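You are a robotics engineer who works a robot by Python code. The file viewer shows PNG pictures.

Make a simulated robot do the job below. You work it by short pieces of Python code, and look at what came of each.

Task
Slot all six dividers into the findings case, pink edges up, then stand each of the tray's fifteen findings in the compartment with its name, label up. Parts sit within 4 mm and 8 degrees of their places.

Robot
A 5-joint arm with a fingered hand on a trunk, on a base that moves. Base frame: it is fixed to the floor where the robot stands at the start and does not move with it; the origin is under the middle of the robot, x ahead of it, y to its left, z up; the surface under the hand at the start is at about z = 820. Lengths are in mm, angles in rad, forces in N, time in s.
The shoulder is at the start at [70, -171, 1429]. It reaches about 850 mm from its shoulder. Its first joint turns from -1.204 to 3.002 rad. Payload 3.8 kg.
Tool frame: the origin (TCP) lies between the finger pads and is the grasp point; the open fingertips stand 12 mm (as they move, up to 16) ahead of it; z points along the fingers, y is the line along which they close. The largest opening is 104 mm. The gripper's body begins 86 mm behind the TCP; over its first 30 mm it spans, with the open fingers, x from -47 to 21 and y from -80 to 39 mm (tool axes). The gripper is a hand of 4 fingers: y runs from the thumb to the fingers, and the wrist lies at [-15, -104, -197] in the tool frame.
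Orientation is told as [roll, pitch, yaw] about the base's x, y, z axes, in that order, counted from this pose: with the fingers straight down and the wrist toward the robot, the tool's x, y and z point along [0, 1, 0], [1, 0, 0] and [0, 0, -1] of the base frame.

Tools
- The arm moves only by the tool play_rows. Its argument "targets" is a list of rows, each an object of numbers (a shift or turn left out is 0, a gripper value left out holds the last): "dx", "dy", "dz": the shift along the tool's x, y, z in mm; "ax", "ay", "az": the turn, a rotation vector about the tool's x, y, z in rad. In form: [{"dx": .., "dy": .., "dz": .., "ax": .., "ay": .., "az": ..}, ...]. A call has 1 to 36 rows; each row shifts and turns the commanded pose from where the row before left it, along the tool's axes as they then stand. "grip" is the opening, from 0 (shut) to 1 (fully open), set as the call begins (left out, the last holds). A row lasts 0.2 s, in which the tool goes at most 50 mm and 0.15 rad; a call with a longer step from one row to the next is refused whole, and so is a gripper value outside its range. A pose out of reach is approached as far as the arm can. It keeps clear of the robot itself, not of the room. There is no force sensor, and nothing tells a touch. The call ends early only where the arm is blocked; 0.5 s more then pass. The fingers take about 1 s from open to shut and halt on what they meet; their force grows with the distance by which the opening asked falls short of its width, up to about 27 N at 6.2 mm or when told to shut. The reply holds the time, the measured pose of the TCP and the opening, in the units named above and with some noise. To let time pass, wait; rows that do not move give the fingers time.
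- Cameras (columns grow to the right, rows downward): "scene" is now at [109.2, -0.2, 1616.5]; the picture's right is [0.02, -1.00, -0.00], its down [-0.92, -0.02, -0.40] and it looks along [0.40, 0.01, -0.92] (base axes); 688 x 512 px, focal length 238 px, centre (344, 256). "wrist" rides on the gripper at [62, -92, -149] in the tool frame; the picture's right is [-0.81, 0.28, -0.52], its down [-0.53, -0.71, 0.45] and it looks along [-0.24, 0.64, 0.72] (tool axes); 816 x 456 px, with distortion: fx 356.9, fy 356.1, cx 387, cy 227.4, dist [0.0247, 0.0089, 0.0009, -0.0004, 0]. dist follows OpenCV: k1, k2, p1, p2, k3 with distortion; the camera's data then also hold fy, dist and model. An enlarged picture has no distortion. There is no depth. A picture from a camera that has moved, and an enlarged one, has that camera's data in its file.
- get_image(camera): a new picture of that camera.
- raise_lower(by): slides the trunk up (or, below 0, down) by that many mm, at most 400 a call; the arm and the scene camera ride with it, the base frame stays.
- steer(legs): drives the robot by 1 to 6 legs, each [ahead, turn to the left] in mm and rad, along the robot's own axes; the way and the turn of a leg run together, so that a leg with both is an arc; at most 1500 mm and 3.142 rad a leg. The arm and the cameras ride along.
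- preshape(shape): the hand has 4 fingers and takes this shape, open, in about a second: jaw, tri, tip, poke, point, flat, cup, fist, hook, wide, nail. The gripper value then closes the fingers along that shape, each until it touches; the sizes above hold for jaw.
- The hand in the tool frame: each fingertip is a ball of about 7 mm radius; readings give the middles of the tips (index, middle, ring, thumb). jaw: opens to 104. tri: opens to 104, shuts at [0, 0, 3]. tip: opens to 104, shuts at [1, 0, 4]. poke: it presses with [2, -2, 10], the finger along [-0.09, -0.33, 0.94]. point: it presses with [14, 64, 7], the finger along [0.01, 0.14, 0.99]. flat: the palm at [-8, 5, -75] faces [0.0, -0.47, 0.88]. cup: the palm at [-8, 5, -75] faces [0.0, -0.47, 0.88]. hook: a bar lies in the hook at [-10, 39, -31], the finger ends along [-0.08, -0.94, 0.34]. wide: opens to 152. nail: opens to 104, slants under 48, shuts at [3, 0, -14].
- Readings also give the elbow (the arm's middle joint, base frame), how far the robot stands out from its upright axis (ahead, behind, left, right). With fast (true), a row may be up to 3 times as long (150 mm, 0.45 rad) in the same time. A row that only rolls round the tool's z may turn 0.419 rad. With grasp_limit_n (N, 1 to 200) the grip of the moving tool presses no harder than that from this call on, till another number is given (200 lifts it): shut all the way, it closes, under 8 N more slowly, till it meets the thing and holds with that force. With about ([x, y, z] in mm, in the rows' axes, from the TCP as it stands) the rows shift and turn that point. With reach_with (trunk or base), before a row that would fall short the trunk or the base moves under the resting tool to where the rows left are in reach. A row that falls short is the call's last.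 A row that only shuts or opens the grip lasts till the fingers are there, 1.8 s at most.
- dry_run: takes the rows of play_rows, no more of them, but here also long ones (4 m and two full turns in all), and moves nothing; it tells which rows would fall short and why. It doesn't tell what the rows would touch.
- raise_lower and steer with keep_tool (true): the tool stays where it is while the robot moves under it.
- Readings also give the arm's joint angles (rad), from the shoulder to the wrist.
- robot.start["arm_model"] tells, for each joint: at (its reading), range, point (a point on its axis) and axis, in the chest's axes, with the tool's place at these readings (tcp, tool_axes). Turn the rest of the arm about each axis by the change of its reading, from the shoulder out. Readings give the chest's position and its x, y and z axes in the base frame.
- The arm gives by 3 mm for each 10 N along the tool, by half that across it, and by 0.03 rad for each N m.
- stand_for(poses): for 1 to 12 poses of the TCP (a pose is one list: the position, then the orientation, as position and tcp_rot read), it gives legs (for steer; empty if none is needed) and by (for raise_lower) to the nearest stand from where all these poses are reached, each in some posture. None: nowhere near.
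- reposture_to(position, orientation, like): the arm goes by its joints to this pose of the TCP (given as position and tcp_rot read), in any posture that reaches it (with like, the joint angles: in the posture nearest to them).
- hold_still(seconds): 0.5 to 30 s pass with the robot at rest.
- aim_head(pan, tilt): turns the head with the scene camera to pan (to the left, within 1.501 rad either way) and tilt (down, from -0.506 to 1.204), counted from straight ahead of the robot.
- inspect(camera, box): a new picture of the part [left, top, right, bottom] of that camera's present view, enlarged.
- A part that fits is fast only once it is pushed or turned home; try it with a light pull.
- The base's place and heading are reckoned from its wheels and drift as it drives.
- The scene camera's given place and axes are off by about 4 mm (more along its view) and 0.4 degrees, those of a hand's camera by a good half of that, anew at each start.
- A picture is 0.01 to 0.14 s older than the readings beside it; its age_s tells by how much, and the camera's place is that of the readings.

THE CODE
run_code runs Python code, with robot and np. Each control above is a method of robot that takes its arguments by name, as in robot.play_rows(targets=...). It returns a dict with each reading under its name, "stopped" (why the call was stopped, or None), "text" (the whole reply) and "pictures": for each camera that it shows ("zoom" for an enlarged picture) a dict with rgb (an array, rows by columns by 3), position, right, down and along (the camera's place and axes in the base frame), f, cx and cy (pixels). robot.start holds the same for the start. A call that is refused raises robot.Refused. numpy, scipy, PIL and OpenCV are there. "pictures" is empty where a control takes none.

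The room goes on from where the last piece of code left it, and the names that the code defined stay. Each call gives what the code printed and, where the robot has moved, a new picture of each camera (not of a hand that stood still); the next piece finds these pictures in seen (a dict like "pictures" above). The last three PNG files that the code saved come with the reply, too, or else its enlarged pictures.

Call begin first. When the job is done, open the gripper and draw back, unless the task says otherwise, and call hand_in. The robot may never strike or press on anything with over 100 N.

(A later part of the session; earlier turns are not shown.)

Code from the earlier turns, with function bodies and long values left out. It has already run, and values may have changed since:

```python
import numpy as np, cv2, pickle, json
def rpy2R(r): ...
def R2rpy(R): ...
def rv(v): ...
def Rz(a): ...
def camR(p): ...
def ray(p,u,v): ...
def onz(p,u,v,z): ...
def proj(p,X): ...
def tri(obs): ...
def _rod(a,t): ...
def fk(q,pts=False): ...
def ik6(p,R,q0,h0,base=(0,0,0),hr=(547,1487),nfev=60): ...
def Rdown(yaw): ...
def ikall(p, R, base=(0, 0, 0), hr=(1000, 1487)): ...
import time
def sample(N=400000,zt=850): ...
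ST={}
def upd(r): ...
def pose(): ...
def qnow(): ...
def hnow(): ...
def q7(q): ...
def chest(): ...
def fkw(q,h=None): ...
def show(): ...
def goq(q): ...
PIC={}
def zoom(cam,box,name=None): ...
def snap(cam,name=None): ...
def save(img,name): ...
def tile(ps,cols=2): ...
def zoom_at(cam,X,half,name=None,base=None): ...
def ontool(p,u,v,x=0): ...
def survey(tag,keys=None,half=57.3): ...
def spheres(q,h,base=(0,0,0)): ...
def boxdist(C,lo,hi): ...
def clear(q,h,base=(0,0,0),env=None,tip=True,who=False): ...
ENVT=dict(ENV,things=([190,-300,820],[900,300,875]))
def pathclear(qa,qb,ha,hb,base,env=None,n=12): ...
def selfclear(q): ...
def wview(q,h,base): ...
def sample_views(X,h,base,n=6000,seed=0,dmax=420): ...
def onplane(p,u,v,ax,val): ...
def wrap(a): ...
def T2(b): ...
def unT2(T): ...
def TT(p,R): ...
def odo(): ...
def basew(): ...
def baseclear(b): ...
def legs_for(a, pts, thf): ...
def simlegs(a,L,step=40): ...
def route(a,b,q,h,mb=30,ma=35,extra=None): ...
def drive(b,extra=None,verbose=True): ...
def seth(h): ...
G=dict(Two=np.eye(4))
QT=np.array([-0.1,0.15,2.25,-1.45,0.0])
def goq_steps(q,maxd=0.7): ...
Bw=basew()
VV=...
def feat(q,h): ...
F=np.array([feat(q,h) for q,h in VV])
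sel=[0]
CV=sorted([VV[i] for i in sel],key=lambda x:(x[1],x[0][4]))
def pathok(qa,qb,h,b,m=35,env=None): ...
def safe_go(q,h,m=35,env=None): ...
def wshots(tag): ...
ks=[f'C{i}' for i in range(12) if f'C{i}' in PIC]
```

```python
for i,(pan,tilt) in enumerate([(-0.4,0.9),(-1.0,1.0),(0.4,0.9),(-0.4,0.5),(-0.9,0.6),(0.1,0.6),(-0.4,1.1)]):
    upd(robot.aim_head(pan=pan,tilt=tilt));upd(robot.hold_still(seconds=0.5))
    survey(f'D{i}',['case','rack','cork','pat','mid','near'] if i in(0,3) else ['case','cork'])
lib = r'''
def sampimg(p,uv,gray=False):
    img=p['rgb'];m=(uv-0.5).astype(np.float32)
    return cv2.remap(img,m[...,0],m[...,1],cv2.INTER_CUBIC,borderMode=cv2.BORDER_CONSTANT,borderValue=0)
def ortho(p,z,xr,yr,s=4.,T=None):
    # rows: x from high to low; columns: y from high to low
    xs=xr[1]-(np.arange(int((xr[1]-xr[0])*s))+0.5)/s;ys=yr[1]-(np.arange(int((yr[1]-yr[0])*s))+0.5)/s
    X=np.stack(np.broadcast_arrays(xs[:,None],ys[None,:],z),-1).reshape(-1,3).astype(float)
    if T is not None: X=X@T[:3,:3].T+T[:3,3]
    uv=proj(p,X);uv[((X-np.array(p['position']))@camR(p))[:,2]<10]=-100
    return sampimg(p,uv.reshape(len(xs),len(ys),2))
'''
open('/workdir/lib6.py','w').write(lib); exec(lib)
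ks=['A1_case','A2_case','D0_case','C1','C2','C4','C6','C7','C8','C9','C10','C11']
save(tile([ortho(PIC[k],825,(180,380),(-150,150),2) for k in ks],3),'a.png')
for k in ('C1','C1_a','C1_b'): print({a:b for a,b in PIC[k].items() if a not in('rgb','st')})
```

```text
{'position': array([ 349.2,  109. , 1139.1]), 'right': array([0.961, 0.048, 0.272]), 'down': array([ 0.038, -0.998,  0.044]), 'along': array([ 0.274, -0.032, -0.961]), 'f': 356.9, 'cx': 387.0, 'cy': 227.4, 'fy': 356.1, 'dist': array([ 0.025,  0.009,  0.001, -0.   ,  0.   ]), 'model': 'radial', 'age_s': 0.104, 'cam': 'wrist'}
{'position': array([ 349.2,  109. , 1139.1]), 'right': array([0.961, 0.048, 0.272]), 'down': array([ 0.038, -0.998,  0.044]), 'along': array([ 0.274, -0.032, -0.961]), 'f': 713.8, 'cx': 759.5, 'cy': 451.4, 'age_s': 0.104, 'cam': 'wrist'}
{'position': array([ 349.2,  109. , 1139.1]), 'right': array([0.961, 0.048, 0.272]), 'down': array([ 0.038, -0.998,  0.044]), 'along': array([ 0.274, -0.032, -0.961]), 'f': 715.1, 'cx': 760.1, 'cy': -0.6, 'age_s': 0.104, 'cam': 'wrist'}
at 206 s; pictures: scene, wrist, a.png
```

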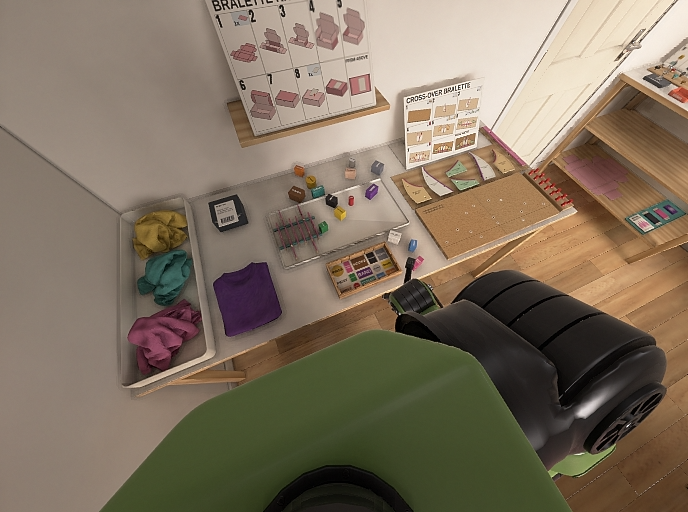

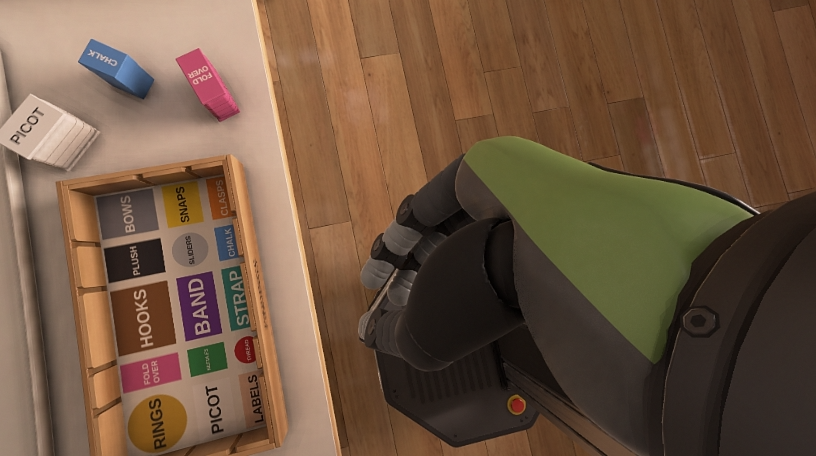

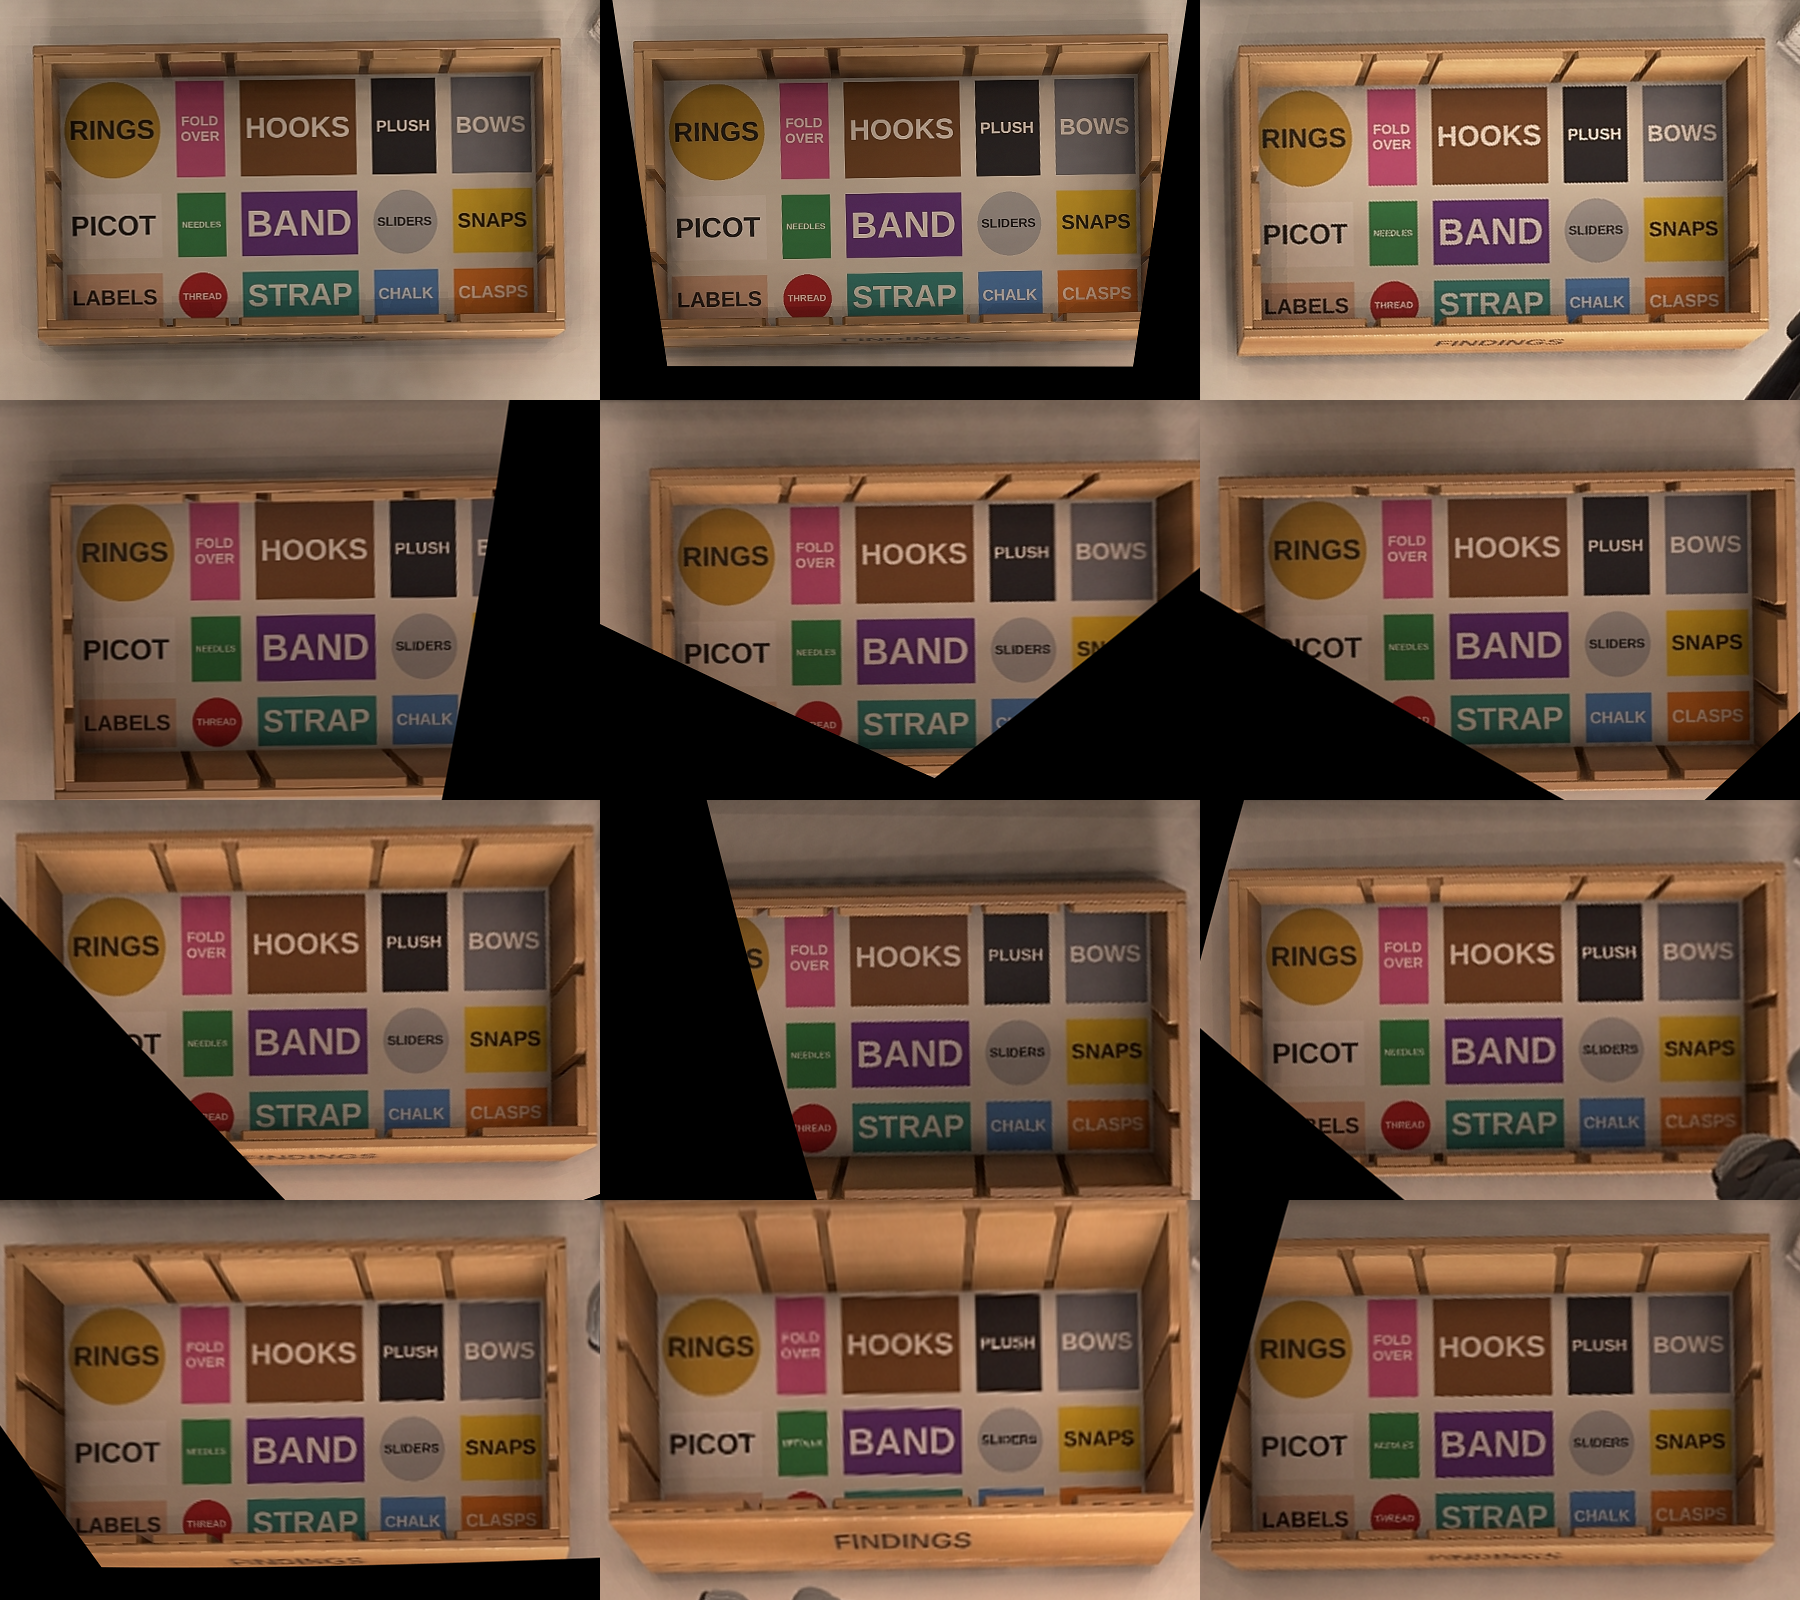

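```python
lib = r'''
def camT(p): return TT(np.array(p['position'],float),camR(p))
def dT(d): return TT(np.array(d[:3],float),rv(d[3:6]))
def withT(p,T):
    q=dict(p);q['position']=T[:3,3].copy();q['right']=T[:3,0].copy();q['down']=T[:3,1].copy();q['along']=T[:3,2].copy();return q
def cal(p,Two=None):
    if Two is None: Two=p.get('Two',G['Two'])
    T=Two@camT(p)@dT(G['mount'][p['cam']])
    if 'dn' in p: T=T@dT(p['dn'])
    return withT(p,T)
LS=3.
def patch(p,X,half,s=LS):
    return ortho(p,X[2],(X[0]-half,X[0]+half),(X[1]-half,X[1]+half),s)
def inview(p,X,half,m=2):
    C=np.array([[X[0]+a*half,X[1]+b*half,X[2]] for a in(-1,1) for b in(-1,1)])
    if ((C-p['position'])@camR(p))[:,2].min()<40: return False
    uv=proj(p,C);H,W=p['rgb'].shape[:2]
    return uv.min()>m and uv[:,0].max()<W-m and uv[:,1].max()<H-m
def mmpp(p,X):
    uv=proj(p,[X,np.array(X)+[1,0,0],np.array(X)+[0,1,0]]);s=np.linalg.svd(uv[1:]-uv[0])[1];return 1/s[1],1/s[0]
def hp(im,s1):
    f=im.astype(np.float32)
    return cv2.GaussianBlur(f,(0,0),max(s1,0.6))
def match(p,lm,rad,minc=0.8):
    X=lm['X'];half=lm['half']
    if not inview(p,X,half): return None
    r1,r0=mmpp(p,X)
    if r1>lm.get('maxres',1.6) or r1/r0>2.6: return None
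    rad=round(rad*LS)/LS
    im=hp(patch(p,X,half+rad+1e-6),0.8);t=hp(lm['t'],max(0.8,0.45*LS*np.sqrt(max(r1*r0-lm['res']**2,0))))
    c=cv2.matchTemplate(im,t,cv2.TM_CCOEFF_NORMED);c=np.nan_to_num(c)
    i,j=np.unravel_index(c.argmax(),c.shape)
    if c[i,j]<minc or i in(0,c.shape[0]-1) or j in(0,c.shape[1]-1): return None
    n=c[i-1:i+2,j-1:j+2].astype(float)
    g=np.array([n[2,1]-n[0,1],n[1,2]-n[1,0]])/2;hxy=(n[2,2]+n[0,0]-n[0,2]-n[2,0])/4
    Hs=np.array([[n[2,1]+n[0,1]-2*n[1,1],hxy],[hxy,n[1,2]+n[1,0]-2*n[1,1]]])
    if np.linalg.eigvalsh(Hs).max()>-1e-4: return None
    d=-np.linalg.solve(Hs,g)
    if np.abs(d).max()>1.2: return None
    dx=-(i+d[0]-(c.shape[0]-1)/2)/LS;dy=-(j+d[1]-(c.shape[1]-1)/2)/LS
    Y=np.array(X)+[dx,dy,0]
    return proj(p,Y)[0],float(c[i,j]),np.array([dx,dy])
def mklm(p,X,half,grp):
    X=np.array(X,float);r1,r0=mmpp(p,X)
    return dict(X=X,half=half,t=patch(p,X,half+1e-6),grp=grp,res=np.sqrt(r1*r0))
def pick_lms(p,z,xr,yr,half,grp,n,mind):
    o=ortho(p,z,xr,yr,LS);g=cv2.GaussianBlur(cv2.cvtColor(o,cv2.COLOR_RGB2GRAY).astype(np.float32),(0,0),1.5)
    e=cv2.cornerMinEigenVal(g,int(half*LS*1.5));out=[]
    for k in range(n*4):
        i,j=np.unravel_index(e.argmax(),e.shape)
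        if e[i,j]<=0 or len(out)>=n:break
        X=np.array([xr[1]-(i+.5)/LS,yr[1]-(j+.5)/LS,z]);cv2.circle(e,(int(j),int(i)),int(mind*LS),0,-1)
        if inview(p,X,half): out.append(mklm(p,X,half,grp))
    return out
'''
open('/workdir/lib7.py','w').write(lib); exec(lib)
G['mount']=dict(scene=np.zeros(6),wrist=np.zeros(6))
for k,p in PIC.items():
    p['stand']={'s':0,'A':0,'h':0,'B':1,'C':2,'D':2}[k[0]] if not k.startswith('self') else 1
    p['Two']=np.eye(4); p['grp']=k.split('_')[0]
save(np.vstack([ortho(cal(PIC['D0_cork']),838,(150,500),(-900,-300),2),ortho(cal(PIC['D0_pat']),828,(450,700),(-900,-300),2),ortho(cal(PIC['s0_cork']),828,(400,700),(-900,-300),2)]),'a.png')
```

```text
Traceback (most recent call last):
  File "code28", line 60, in <module>
    p['stand']={'s':0,'A':0,'h':0,'B':1,'C':2,'D':2}[k[0]] if not k.startswith('self') else 1
               ~~~~~~~~~~~~~~~~~~~~~~~~~~~~~~~~~~~~~^^^^^^
KeyError: 'u'
at 206 s; pictures: none, as the robot has not moved
```

```python
for k,p in PIC.items():
    p['stand']={'s':0,'A':0,'h':0,'B':1,'u':1,'C':2,'D':2}[k[0]] if not k.startswith('self') else 1
    p['Two']=np.eye(4); p['grp']=k.split('_')[0]
save(np.vstack([ortho(cal(PIC['D0_cork']),838,(150,500),(-900,-300),2),ortho(cal(PIC['D0_pat']),828,(450,700),(-900,-300),2),ortho(cal(PIC['s0_cork']),828,(400,700),(-900,-300),2)]),'a.png')
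```

```text
at 206 s; pictures: a.png
```

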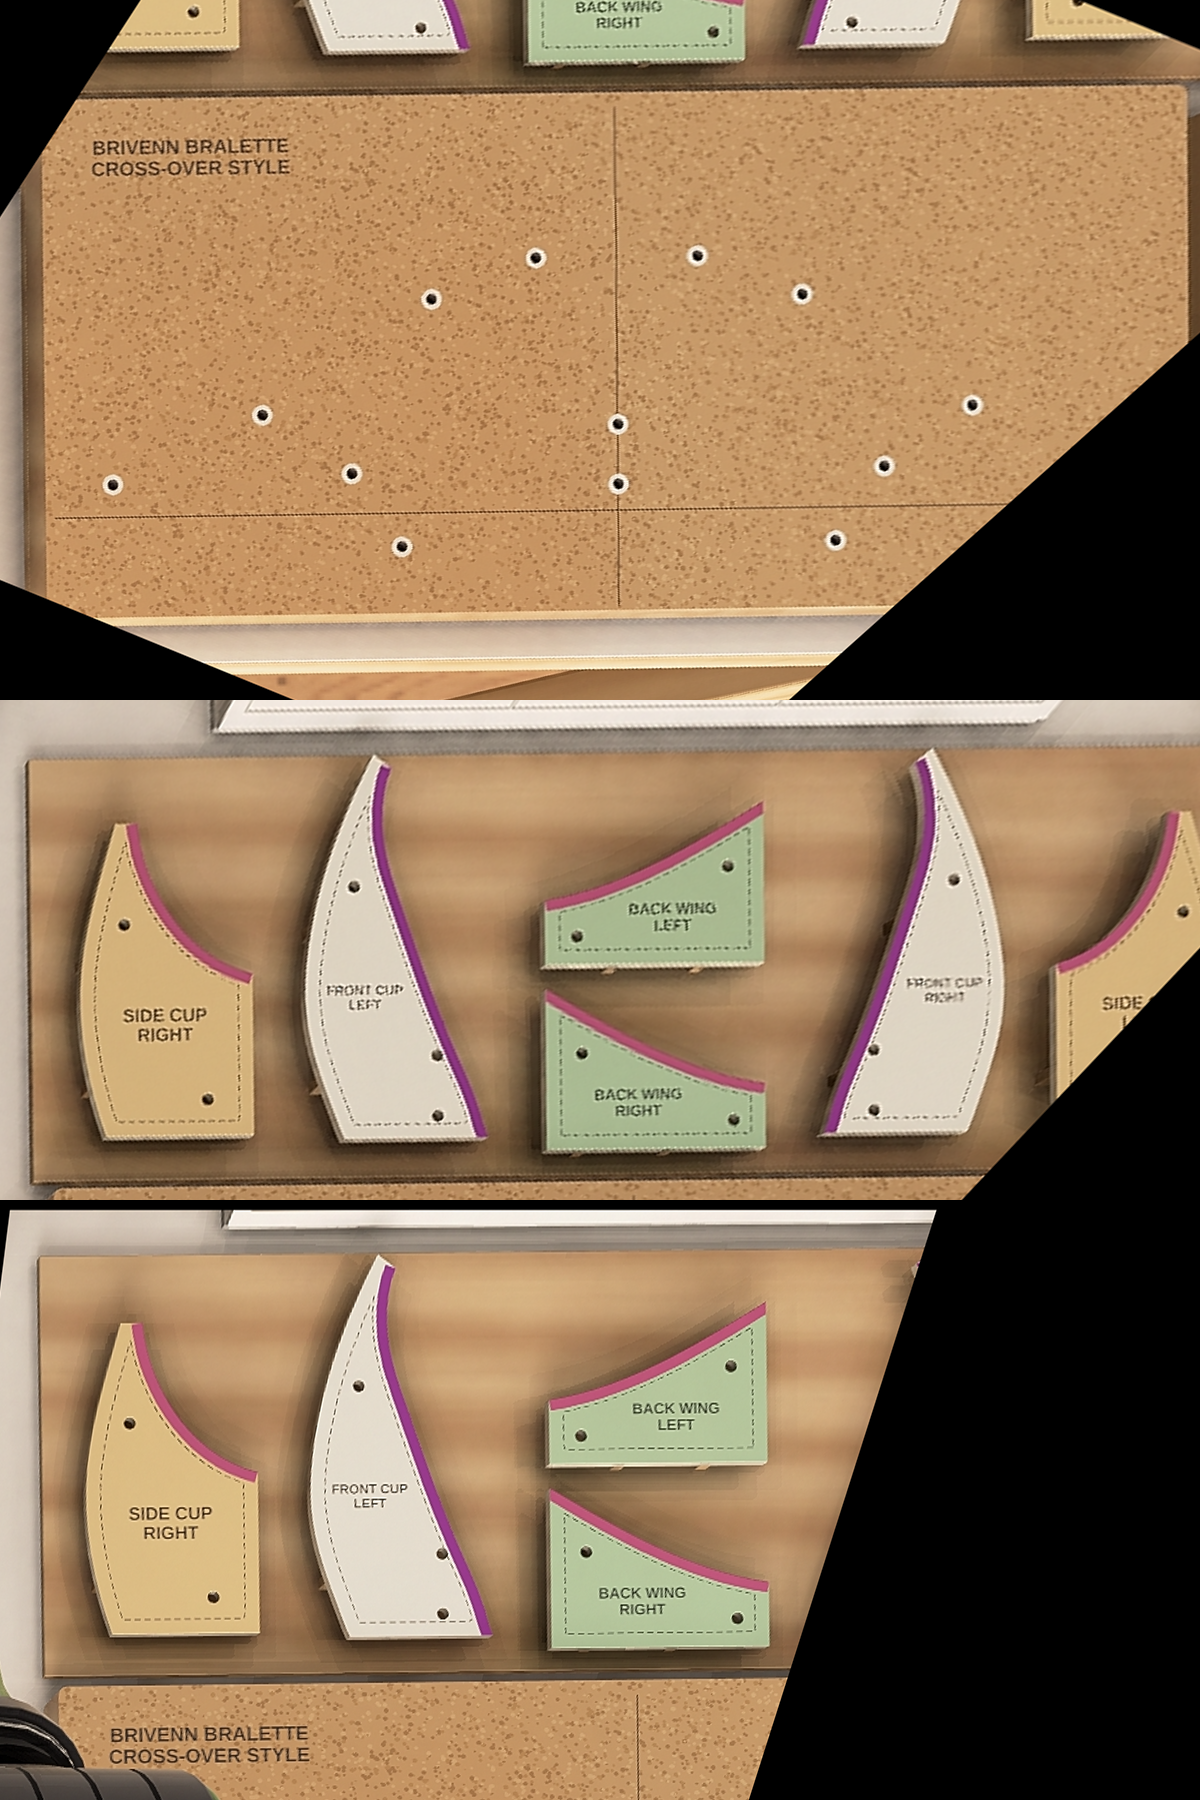

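```python
LM=[]
def addlm(k,X,half,grp):
    l=mklm(cal(PIC[k]),X,half,grp);l['src']=k;l['uv']=proj(cal(PIC[k]),X)[0];LM.append(l)
for l in pick_lms(cal(PIC['A2_case']),825,(228,334),(-106,108),8,'floor',48,11): addlm('A2_case',l['X'],8,'floor')
for u,v in [(536,258),(697,256),(431,299),(802,294),(262,415),(618,424),(972,405),(351,473),(113,485),(618,484),(884,465),(401,546),(835,540)]:
    addlm('D0_cork',[500-v/2,-300-u/2,838],12,'cork')
for u,v in [(135,1745),(205,1745),(280,1745)]: addlm('s0_cork',[700-(v-1200)/2,-300-u/2,838],13,'cork')
for u,v in [(170,1523),(370,1496),(676,1417),(642,1602)]: addlm('s0_cork',[700-(v-1200)/2,-300-u/2,830],14,'pat')
for u,v in [(229,185),(238,218),(228,285)]: addlm('s0_ship',onz(PIC['s0_ship'],u,v,909),13,'ship')
for n,(k,u,v) in dict(CLASPS=('A1_far',1039-688,635-512),RINGS=('A1_far',1076-688,729-512),HOOKS=('A1_far',952-688,778-512),STRAP=('A1_far',1090-688,804-512),PLUSH=('A2_mid',977-688,652-512),SNAPS=('A2_mid',997-688,771-512),THREAD=('A2_mid',1141-688,697-512),NEEDLES=('A2_mid',798-688,840-512),PICOT=('A2_near',218,612-512),CHALK=('A2_near',392,773-512),BAND=('s0_right',294,316),BOWS=('s0_right',415,156),LABELS=('s0_right',210,140),SLIDERS=('s0_right',256,63)).items():
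    addlm(k,onz(PIC[k],u,v,863),9,n)
save(tile([cv2.resize(l['t'],(80,80)) for l in LM],15),'a.png')
USE=[k for k in PIC if k[0] in 'ABCD' or k.startswith('s0_')]
def matchall(rad,minc=0.8):
    OB=[]
    for k in USE:
        p=cal(PIC[k])
        for i,l in enumerate(LM):
            m=match(p,l,rad,minc)
            if m: OB.append((k,i,m[0],m[1],m[2]))
    return OB
t=time.time();OB=matchall(15,0.8);print(len(OB),time.time()-t)
for k in USE:
    o=[x[4] for x in OB if x[0]==k]
    if len(o)>2: print(k,len(o),np.median(o,0),np.median(np.abs(o-np.median(o,0)),0))
```

```text
1750 53.71705150604248
s0_case 49 [-0.38   1.654] [0.06 0.11]
s0_rack 4 [-0.693  0.957] [0.101 0.107]
s0_far 10 [-0.746  0.048] [0.307 0.968]
s0_right 6 [-0.003  0.003] [0.004 0.002]
s0_ship 3 [ 0.001 -0.002] [0.001 0.001]
s0_cork 9 [ 0.001 -0.002] [0.001 0.004]
A1_case 49 [0.913 2.086] [0.042 0.082]
A1_rack 4 [0.405 1.844] [0.068 0.038]
A1_far 8 [0.154 0.612] [0.159 0.616]
A1_right 7 [1.343 1.282] [0.258 0.294]
A1_near 16 [0.864 1.901] [0.091 0.109]
A1_cork 6 [ 4.612 -3.644] [0.204 0.314]
A1_pat 5 [1.842 0.694] [0.044 0.009]
A1_ship 3 [0.731 1.026] [0.018 0.043]
A1_mid 8 [0.443 1.487] [0.263 0.386]
A2_case 48 [ 0. -0.] [0.001 0.006]
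A2_far 6 [-1.828 -1.805] [0.129 0.133]
A2_right 5 [-1.022  0.044] [0.063 0.168]
A2_near 3 [0.005 0.003] [0.005 0.004]
A2_cork 6 [ 3.659 -2.355] [0.457 0.45 ]
A2_ship 3 [-5.323 -4.447] [0.197 0.04 ]
A2_mid 6 [ 0.002 -0.   ] [0.006 0.005]
B1_case 33 [-11.894   4.065] [0.396 0.226]
B1_rack 25 [-11.53   4.2 ] [0.167 0.285]
B1_right 14 [-11.491   3.947] [0.208 0.192]
B1_near 12 [-12.049   3.856] [0.167 0.094]
C0 37 [-8.497 -3.308] [0.53  1.024]
C0_a 19 [-8.506 -2.356] [0.399 0.947]
C0_b 11 [-8.027 -5.186] [0.805 0.848]
C1 46 [-11.08   -6.101] [0.79  0.823]
C1_b 39 [-11.125  -6.31 ] [0.811 0.748]
C2 41 [-12.866  -6.111] [0.425 0.555]
C2_a 3 [-9.317 -8.131] [2.079 0.231]
C2_b 38 [-12.945  -6.243] [0.41  0.581]
C3 32 [-9.151 -1.278] [0.423 0.827]
C3_a 35 [-9.062 -1.262] [0.548 0.903]
C4 45 [-10.046  -3.047] [0.935 0.891]
C4_a 41 [-10.047  -3.035] [0.499 0.859]
C5 20 [-2.086 -0.691] [0.268 1.045]
C5_a 35 [-1.649 -0.578] [0.539 1.151]
C6 39 [-8.249 -2.352] [0.556 0.839]
C6_a 37 [-8.284 -2.341] [0.515 0.766]
C7 31 [-14.16   -3.669] [0.465 0.539]
C7_a 7 [-13.746  -3.355] [0.014 0.211]
C7_b 13 [-14.556  -3.684] [0.129 0.498]
C8 51 [-12.827  -0.239] [0.414 0.67 ]
C8_a 6 [-9.276 -2.4  ] [0.338 0.978]
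C8_b 47 [-12.877  -0.103] [0.396 0.578]
C9 37 [-12.443  -0.918] [0.268 0.466]
C9_a 3 [-8.848 -1.426] [0.644 1.195]
C9_b 39 [-12.516  -0.915] [0.275 0.501]
C10 38 [-8.106  0.558] [0.319 0.779]
C10_a 27 [-7.901  0.21 ] [0.377 0.615]
C10_b 11 [-8.199  2.584] [0.092 0.464]
C11 38 [-9.317  4.698] [0.379 0.746]
C11_a 5 [-9.786  2.917] [0.167 0.276]
C11_b 35 [-9.311  5.028] [0.377 0.665]
D0_case 42 [-3.349  6.305] [0.07 0.09]
D0_rack 7 [-2.886  4.959] [0.317 0.247]
D0_cork 18 [0. 0.] [0.001 0.001]
D0_pat 10 [-0.943  2.64 ] [0.953 1.508]
D0_mid 11 [-2.563  4.689] [0.257 0.593]
D0_near 35 [-3.343  6.171] [0.086 0.115]
D1_case 40 [-1.842  1.429] [0.139 0.228]
D1_cork 19 [ 2.347 -8.833] [0.606 1.734]
D2_case 40 [-10.089  11.156] [0.121 0.147]
D2_cork 5 [-7.494  8.801] [0.425 0.957]
D3_case 43 [-0.106  5.364] [0.133 0.073]
D3_cork 15 [ 5.379 -1.852] [0.542 0.269]
D3_pat 9 [4.252 2.29 ] [1.227 0.963]
D3_mid 8 [0.59  4.845] [0.456 0.148]
D3_near 17 [0.157 5.222] [0.147 0.071]
D4_case 39 [0.15  0.697] [0.203 0.154]
D4_cork 19 [ 6.334 -9.11 ] [0.807 1.457]
D5_case 44 [-4.188 10.242] [0.034 0.058]
D5_cork 5 [-0.126  6.655] [0.087 0.772]
D6_case 42 [-5.026  6.324] [0.112 0.14 ]
D6_cork 18 [-3.035  0.17 ] [0.319 0.118]
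at 206 s; pictures: a.png
```

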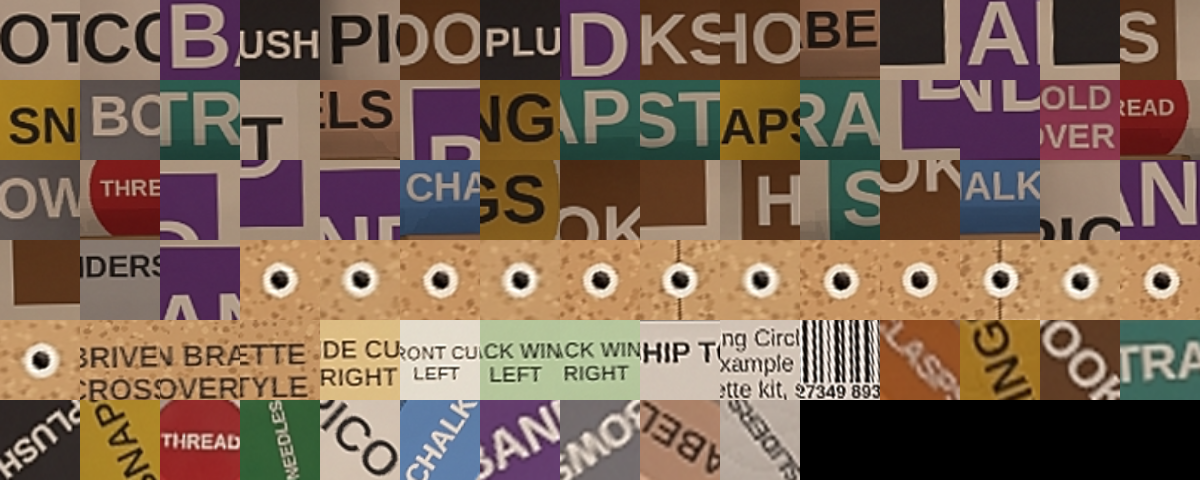

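```python
from scipy.sparse import lil_matrix
def runBA(OB,sig=dict(scene=[.4,.4,.4,.001,.001,.001],wrist=[.8,.8,.8,.003,.003,.003])):
    keys=sorted({o[0] for o in OB});grps=sorted({PIC[k]['grp'] for k in keys});stands=sorted({PIC[k]['stand'] for k in keys}-{0})
    gcam={PIC[k]['grp']:PIC[k]['cam'] for k in keys}
    iS={s:12+3*i for i,s in enumerate(stands)};o1=12+3*len(stands);iG={g:o1+6*i for i,g in enumerate(grps)};o2=o1+6*len(grps)
    SC=np.array([1,1,1,.002,.002,.002])
    x0=np.zeros(o2+3*len(LM));x0[:6]=G['mount']['scene']/SC;x0[6:12]=G['mount']['wrist']/SC
    for k in keys:
        p=PIC[k]
        if p['stand']: x0[iS[p['stand']]:iS[p['stand']]+3]=unT2(p['Two'])/[1,1,.002]
        if 'dn' in p: x0[iG[p['grp']]:iG[p['grp']]+6]=p['dn']/SC
    X0=np.array([l['X'] for l in LM]);x0[o2:]=X0.ravel()
    by={k:(np.array([o[1] for o in OB if o[0]==k]),np.array([o[2] for o in OB if o[0]==k])) for k in keys}
    T0={k:camT(PIC[k]) for k in keys}
    sg={}
    for k in keys:
        p=cal(PIC[k]);d=np.linalg.norm(X0[by[k][0]]-p['position'],axis=1);sg[k]=np.sqrt(0.25**2+(0.12*p['f']/d)**2)[:,None]
    def f(x):
        X=x[o2:].reshape(-1,3);r=[]
        M=dict(scene=dT(x[:6]*SC),wrist=dT(x[6:12]*SC));S={s:T2(x[i:i+3]*[1,1,.002]) for s,i in iS.items()};S[0]=np.eye(4)
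        N={g:dT(x[i:i+6]*SC) for g,i in iG.items()}
        for k in keys:
            p=PIC[k];T=S[p['stand']]@T0[k]@M[p['cam']]@N[p['grp']]
            r.append(((proj(withT(p,T),X[by[k][0]])-by[k][1])/sg[k]).ravel())
        for g,i in iG.items(): r.append(x[i:i+6]*SC/np.array(sig[gcam[g]]))
        r.append(x[:12]*np.r_[SC,SC]/np.array([5,5,7,.01,.01,.01,3,3,4,.006,.006,.006]))
        r.append((X-X0).ravel()/20)
        return np.concatenate(r)
    n=len(f(x0));Sp=lil_matrix((n,len(x0)),dtype=int);row=0
    for k in keys:
        p=PIC[k]
        for li in by[k][0]:
            c=list(range(0,6) if p['cam']=='scene' else range(6,12))+list(range(iG[p['grp']],iG[p['grp']]+6))+list(range(o2+3*li,o2+3*li+3))
            if p['stand']: c+=list(range(iS[p['stand']],iS[p['stand']]+3))
            Sp[row,c]=1;Sp[row+1,c]=1;row+=2
    nobs=row
    for g,i in iG.items():
        for j in range(6): Sp[row,i+j]=1;row+=1
    for j in range(12): Sp[row,j]=1;row+=1
    for j in range(3*len(LM)): Sp[row,o2+j]=1;row+=1
    from scipy.optimize._numdiff import approx_derivative,group_columns
    Sp=Sp.tocsr();gr=group_columns(Sp);x=x0.copy()
    for it in range(12):
        r=f(x);J=approx_derivative(f,x,method='2-point',abs_step=1e-4,f0=r,sparsity=(Sp,gr)).toarray()
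        e=np.repeat(np.linalg.norm(r[:nobs].reshape(-1,2),axis=1),2);c=max(2,40*0.5**it)
        w=np.ones(n);w[:nobs]=1/np.sqrt(1+(e/c)**2)
        Jw=J*w[:,None];Hh=Jw.T@Jw;dx=-np.linalg.solve(Hh,Jw.T@(r*w));x+=dx
    r=f(x);sd=np.sqrt(np.diag(np.linalg.inv(Hh)))
    G['mount']=dict(scene=x[:6]*SC,wrist=x[6:12]*SC)
    print('mount',x[:6]*SC*[1,1,1,1e3,1e3,1e3],x[6:12]*SC*[1,1,1,1e3,1e3,1e3]);print('sd',sd[:6]*[1,1,1,2,2,2],sd[6:12]*[1,1,1,2,2,2])
    for k,p in PIC.items():
        if p['stand'] in iS: p['Two']=T2(x[iS[p['stand']]:iS[p['stand']]+3]*[1,1,.002])
        if p['grp'] in iG and p['cam']==gcam[p['grp']]: p['dn']=x[iG[p['grp']]:iG[p['grp']]+6]*SC
    for s,i in iS.items(): print('stand',s,x[i:i+3]*[1,1,2],sd[i:i+3]*[1,1,2])
    for l,X in zip(LM,x[o2:].reshape(-1,3)): l['X']=X.copy()
    e=np.linalg.norm(r[:nobs].reshape(-1,2),axis=1);print('res median',np.median(e),'>3:',(e>3).mean())
    return {g:x[i:i+6]*SC for g,i in iG.items()}
t=time.time();DN=runBA(OB);print(time.time()-t)
for g,d in DN.items(): print(g,d*[1,1,1,1e3,1e3,1e3])
for grp in sorted({l['grp'] for l in LM}):
    X=np.array([l['X'] for l in LM if l['grp']==grp]);print(grp,X.mean(0),X[:,2].std())
```

```text
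mount [ 0.295 -4.843 -5.133 -5.954  8.706 -3.53 ] [ 0.048 -1.518  2.392  3.642 -3.65   2.041]
sd [0.464 0.452 0.574 0.551 0.689 0.912] [0.305 0.269 0.503 0.964 0.931 1.179]
stand 1 [14.808 -2.057 -0.817] [0.745 0.987 1.548]
stand 2 [ 8.429 -5.303  1.699] [0.442 0.399 0.7  ]
res median 0.1978625682847725 >3: 0.0017142857142857142
5.478265762329102
A1 [-0.01   0.028  0.005  0.101 -0.281 -0.04 ]
A2 [-0.102 -0.032 -0.052 -0.09  -0.065 -0.137]
B1 [-0.     0.024  0.016  0.398 -0.08   0.121]
C0 [ 0.377  0.121  0.725 -0.405 -0.07   1.411]
C1 [-0.195 -0.008 -0.197  1.403 -0.184  0.312]
C10 [ 0.204  1.648 -0.541  0.88  -0.055  0.191]
C11 [-0.863 -1.204  0.732  1.571 -1.359  0.557]
C2 [ 0.195 -1.12  -0.416  1.188  1.674  1.159]
C3 [-0.263  0.473  0.903 -1.976  0.529 -0.501]
C4 [ 0.319 -0.481  1.298 -0.026 -0.014 -0.466]
C5 [ 0.008 -0.336 -0.36   0.123 -1.425 -0.971]
C6 [ 0.155  0.061 -0.124 -1.651  0.482 -1.19 ]
C7 [ 0.029 -0.307 -1.396 -0.459 -2.725  0.067]
C8 [-0.277  0.663 -0.55   0.217  1.609 -0.249]
C9 [0.314 0.382 0.023 0.045 0.627 0.191]
D0 [ 0.005 -0.023 -0.061 -0.045  0.138  0.079]
D1 [-0.095 -0.168  0.075  0.393 -0.122  0.288]
D2 [ 0.059  0.145 -0.078 -0.693 -0.022  0.246]
D3 [ 0.007  0.052  0.118 -0.039  0.43  -0.514]
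D4 [ 0.106 -0.028  0.249  0.193  0.152 -0.149]
D5 [ 0.18   0.026 -0.155 -0.411  0.223 -0.163]
D6 [ 0.007  0.036 -0.052  0.032  0.061  0.143]
s0 [-0.155 -0.089 -0.081  0.103 -0.348  0.091]
BAND [ 607.825 -195.425  868.453] 0.0
BOWS [ 737.827 -288.198  862.656] 0.0
CHALK [ 296.978 -232.98   862.431] 0.0
CLASPS [855.898  68.725 862.533] 0.0
HOOKS [723.696 122.741 862.783] 0.0
LABELS [ 750.25  -151.95   862.543] 0.0
NEEDLES [507.677  72.746 868.612] 0.0
PICOT [ 359.427 -180.933  862.508] 0.0
PLUSH [624.857  -8.644 868.567] 0.0
RINGS [767.318  39.578 862.632] 0.0
SLIDERS [ 816.55  -187.555  862.688] 0.0
SNAPS [548.072 -17.777 868.612] 0.0
STRAP [702.227  28.554 862.613] 0.0
THREAD [595.073 -89.073 868.451] 0.0
cork [ 321.353 -570.455  840.843] 0.3619970281180693
floor [273.633  -3.483 828.373] 0.07389705124319505
pat [ 544.412 -541.414  836.467] 0.28504751596775113
ship [695.075 424.651 895.761] 0.06763631843578197
at 206 s; pictures: none, as the robot has not moved
```

```python
G['Two']=PIC['D0']['Two'].copy()
OB=matchall(2.5,0.85);DN=runBA(OB)
for l in LM:  # refresh templates at the true heights
    p=cal(PIC[l['src']]);l['t']=patch(p,l['X'],l['half']+1e-6)
G['Two']=PIC['D0']['Two'].copy()
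def grid(im,xr,yr,s,step=10,col=(0,255,255)):
    im=np.ascontiguousarray(im.copy())
    for x in np.arange(np.ceil(xr[0]/step)*step,xr[1],step):
        v=int(round((xr[1]-x)*s-.5));cv2.line(im,(0,v),(6,v),col,1);cv2.putText(im,f'{x:.0f}',(8,v+4),0,0.35,col,1)
    for y in np.arange(np.ceil(yr[0]/step)*step,yr[1],step):
        u=int(round((yr[1]-y)*s-.5));cv2.line(im,(u,0),(u,6),col,1);cv2.putText(im,f'{y:.0f}',(u-10,18),0,0.35,col,1)
    return im
def blend(ks,z,xr,yr,s,T=None):
    ims=np.array([ortho(cal(PIC[k]),z,xr,yr,s,T) for k in ks]).astype(float);w=(ims.sum(-1,keepdims=True)>0)
    return (ims.sum(0)/np.maximum(w.sum(0),1)).astype(np.uint8)
ks=['A1_case','A2_case','D0_case','D1_case','C1_b','C2_b','C4_a','C7_b','C8_b','C6_a','C11_b','C10_a']
xr,yr=(195,365),(-145,140)
save(grid(blend(ks,828.4,xr,yr,5),xr,yr,5),'a.png')
save(np.vstack([grid(blend(ks,z,(330,365),yr,5),(330,365),yr,5) for z in (852,854,856,858,860)]),'b.png')
```

```text
mount [ 0.421 -4.809 -5.243 -5.852  8.842 -3.416] [ 0.102 -1.475  2.355  3.581 -3.69   2.091]
sd [0.463 0.452 0.572 0.55  0.686 0.908] [0.304 0.269 0.501 0.963 0.929 1.175]
stand 1 [15.014 -2.146 -0.651] [0.723 0.982 1.522]
stand 2 [ 8.473 -5.435  1.529] [0.441 0.399 0.7  ]
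res median 0.14248108967962425 >3: 0.0
at 206 s; pictures: a.png, b.png
```

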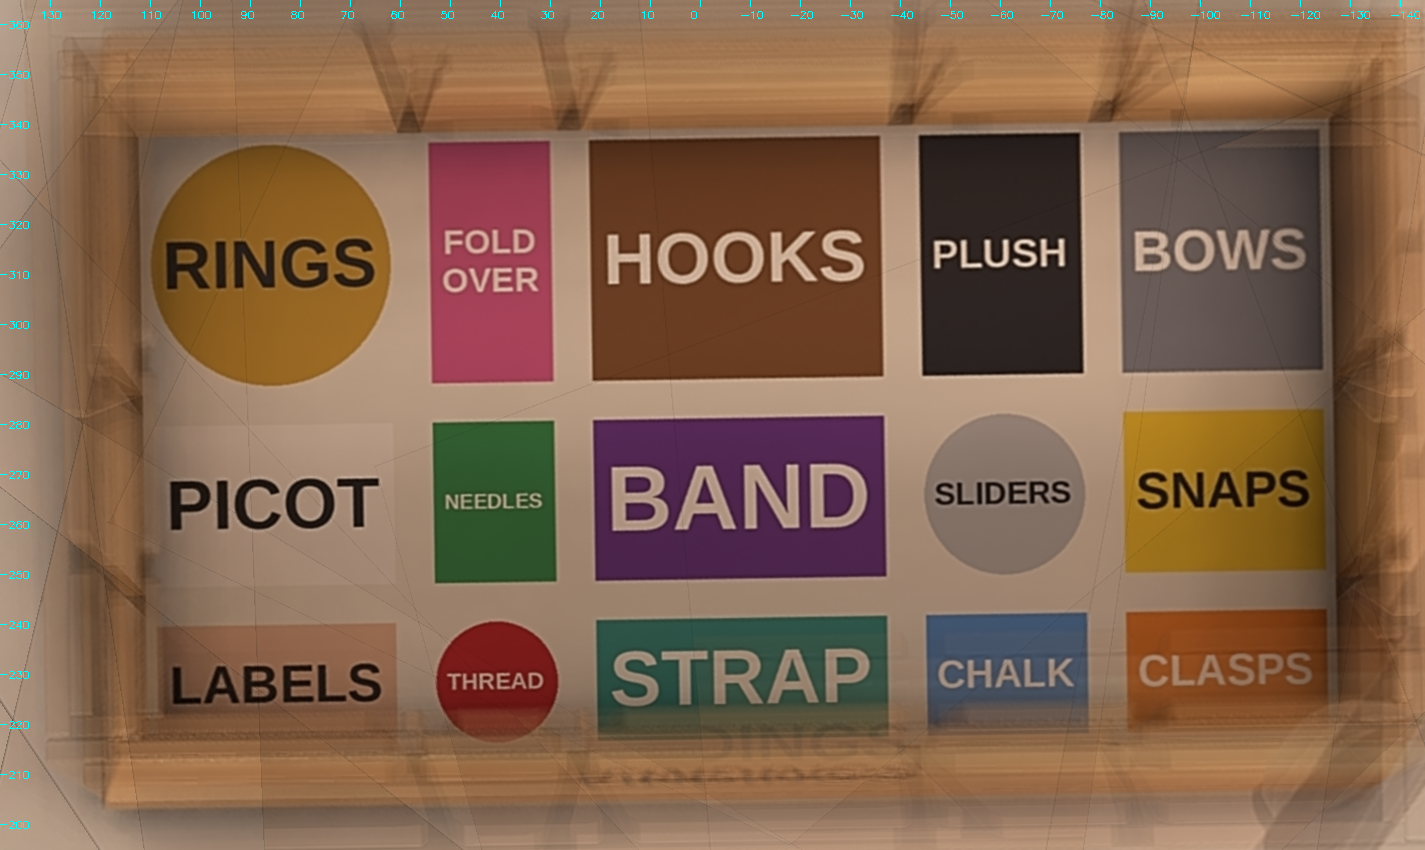

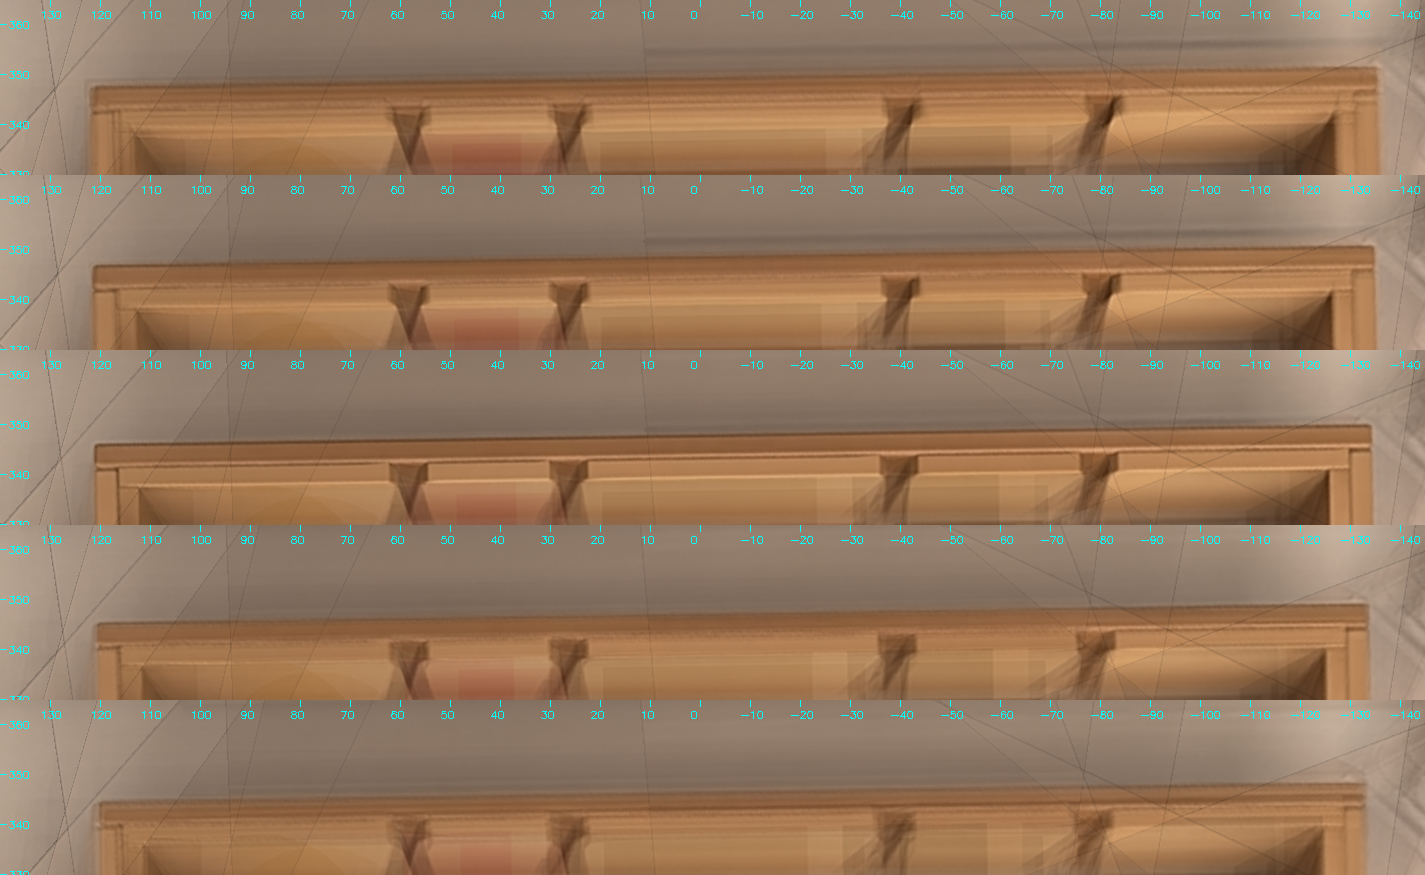

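```python
G['Tc']=TT([277.3,-7.8,828.35],Rz(0.0149))
xr,yr=(-76,76),(-132,132)
im=grid(blend(ks,28,xr,yr,5,G['Tc']),xr,yr,5)
im2=grid(blend(ks,0,xr,yr,5,G['Tc']),xr,yr,5)
def lines(im,xs,ys,xr,yr,s,col=(0,255,0)):
    o=im.copy()
    for x in xs: v=(xr[1]-x)*s-.5;cv2.line(o,(0,int(v*16)),(o.shape[1]*16,int(v*16)),col,1,cv2.LINE_AA,4)
    for y in ys: u=(yr[1]-y)*s-.5;cv2.line(o,(int(u*16),0),(int(u*16),o.shape[0]*16),col,1,cv2.LINE_AA,4)
    return cv2.addWeighted(o,0.45,im,0.55,0)
save(np.vstack([lines(im,[70,66,62,8,-32,-62,-66,-70],[127,123,119,65,33,-33,-73,-119,-123,-127],xr,yr,5),lines(im2,[60,12,4,-28,-36,-60],[117,69,61,37,29,-29,-37,-69,-77,-117],xr,yr,5)]),'a.png')
Bw=basew();print(Bw)
VV=[]
for h in (1200,1300,1400):
    V=sample_views([540,185,840],h,Bw,20000,seed=h,dmax=380);print(h,len(V));VV+=[(q,h) for q in V]
F=np.array([feat(q,h) for q,h in VV])[:,:3];sel=[0]
for i in range(6):
    d=np.min([np.linalg.norm(F-F[j],axis=1) for j in sel],axis=0);sel.append(int(d.argmax()))
RV=sorted([VV[i] for i in sel],key=lambda x:(-x[1],x[0][4]))
for q,h in RV: print(q,h,wview(q,h,Bw)['position'],round(clear(q,h,Bw,ENVT)))
```

```text
[-142.687  229.634    0.015]
1200 5
1300 34
1400 40
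[ 0.833 -0.235  1.061 -1.644 -2.062] 1400 [ 431.215  135.751 1197.342] 134
[ 0.622 -0.244  1.233 -1.145 -0.932] 1400 [ 391.331  221.727 1128.256] 124
[ 0.49  -0.035  1.647 -1.337 -0.931] 1400 [ 351.587  112.516 1158.05 ] 134
[ 0.51  -0.073  1.432 -1.818  2.418] 1400 [ 467.891   58.874 1154.084] 60
[ 0.015  0.093  2.08  -0.989  0.692] 1300 [ 280.624  117.24  1081.427] 56
[ 0.93  -0.014  1.021 -1.752  0.784] 1300 [ 541.258  146.189 1162.234] 68
[ 0.792 -0.217  1.503 -1.548 -1.988] 1200 [ 409.175  113.687 1071.996] 53
at 206 s; pictures: a.png
```

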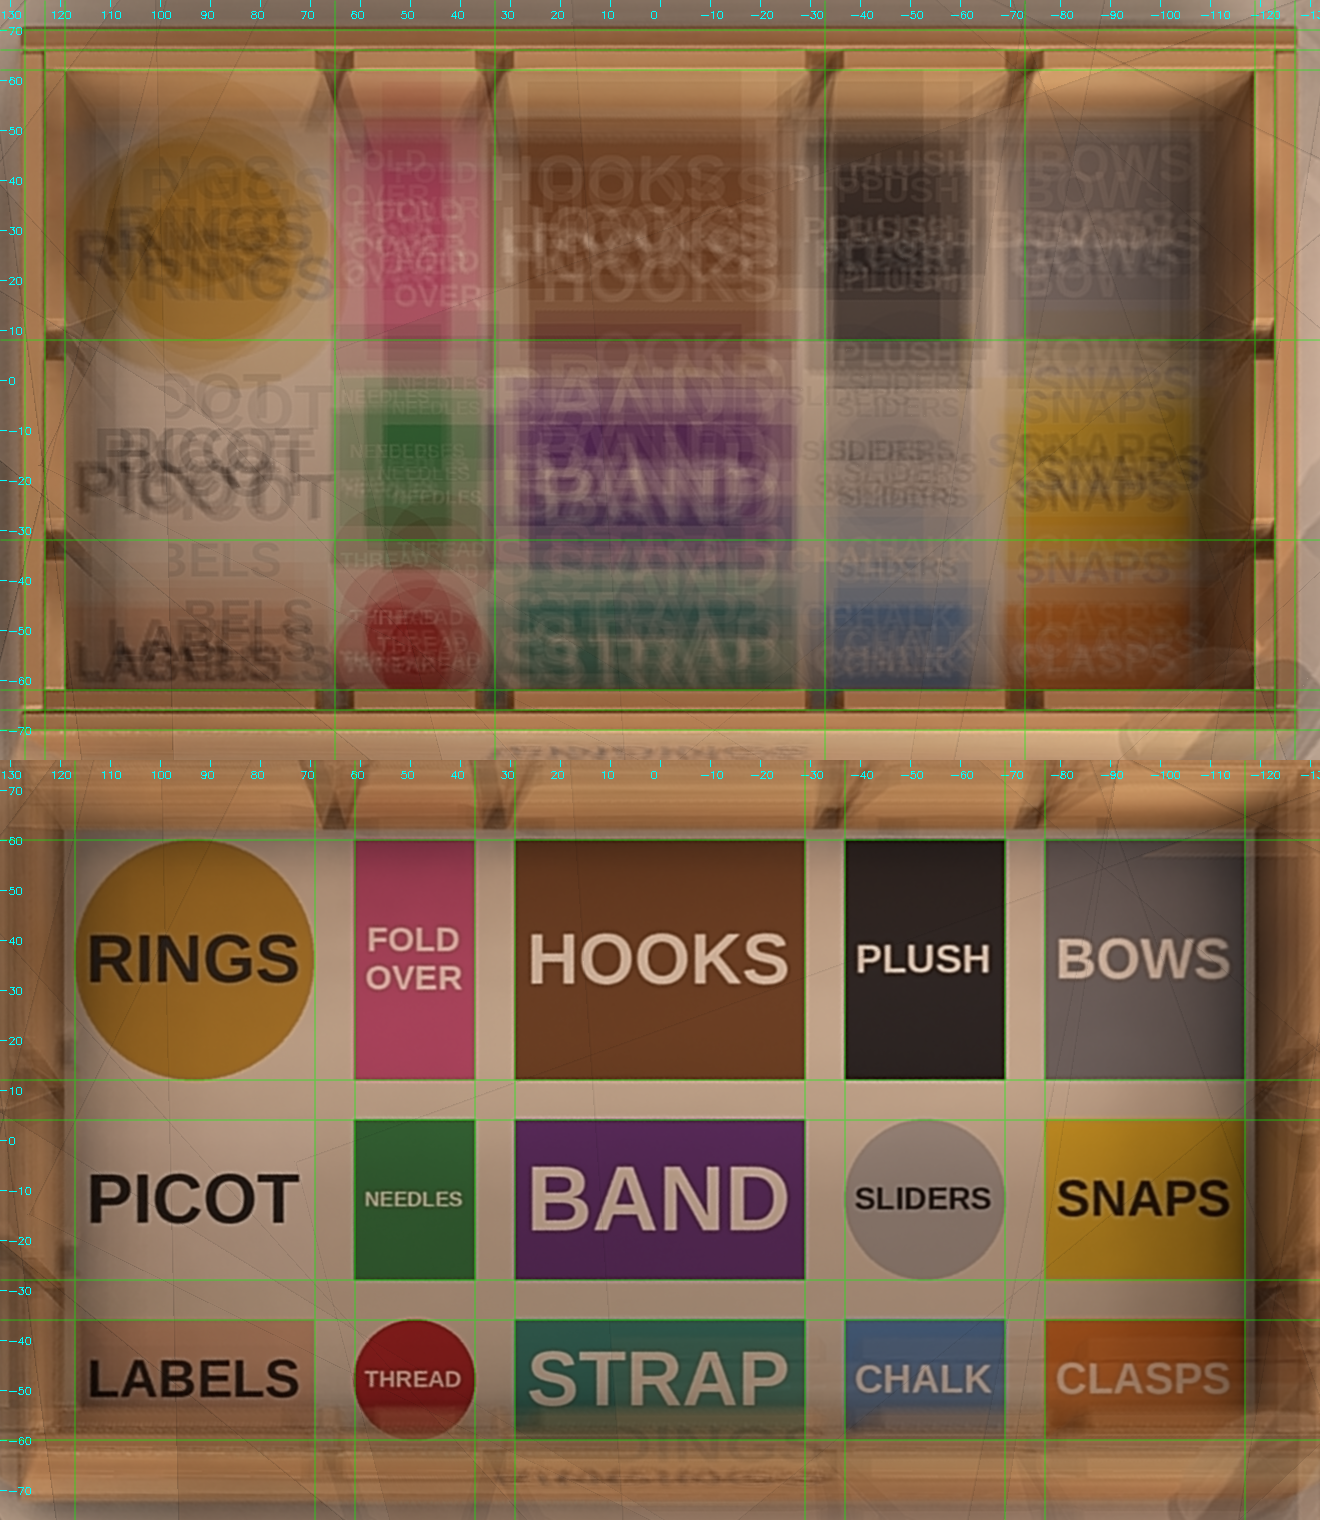

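```python
kr=['s0_rack','A1_rack','A2_rack','D0_rack','D3_rack']
xr,yr=(405,675),(85,275)
save(np.hstack([grid(blend(kr,z,xr,yr,4.5),xr,yr,4.5) for z in (852.4,856.4)]),'a.png')
NAMES=['RINGS','FOLD','HOOKS','PLUSH','BOWS','PICOT','NEEDLES','BAND','SLIDERS','SNAPS','LABELS','THREAD','STRAP','CHALK','CLASPS']
POS={l['grp']:l['X'].copy() for l in LM if l['grp'] in NAMES};POS['FOLD']=np.array([220,-205,862.5])
ims=[]
for n in NAMES:
    X=POS[n];c=[k for k in USE if PIC[k]['cam']=='scene' and '_' in k and k[0] in 'sA' and inview(cal(PIC[k]),X,25) and not(k.startswith('s0') and n in('PICOT','CHALK','FOLD'))]
    c.sort(key=lambda k:mmpp(cal(PIC[k]),X)[0])
    xr,yr=(X[0]-36,X[0]+36),(X[1]-36,X[1]+36);ims.append(grid(blend(c[:3],X[2],xr,yr,5),xr,yr,5)[:359,:359])
save(tile(ims,5),'b.png')
```

```text
at 206 s; pictures: a.png, b.png
```

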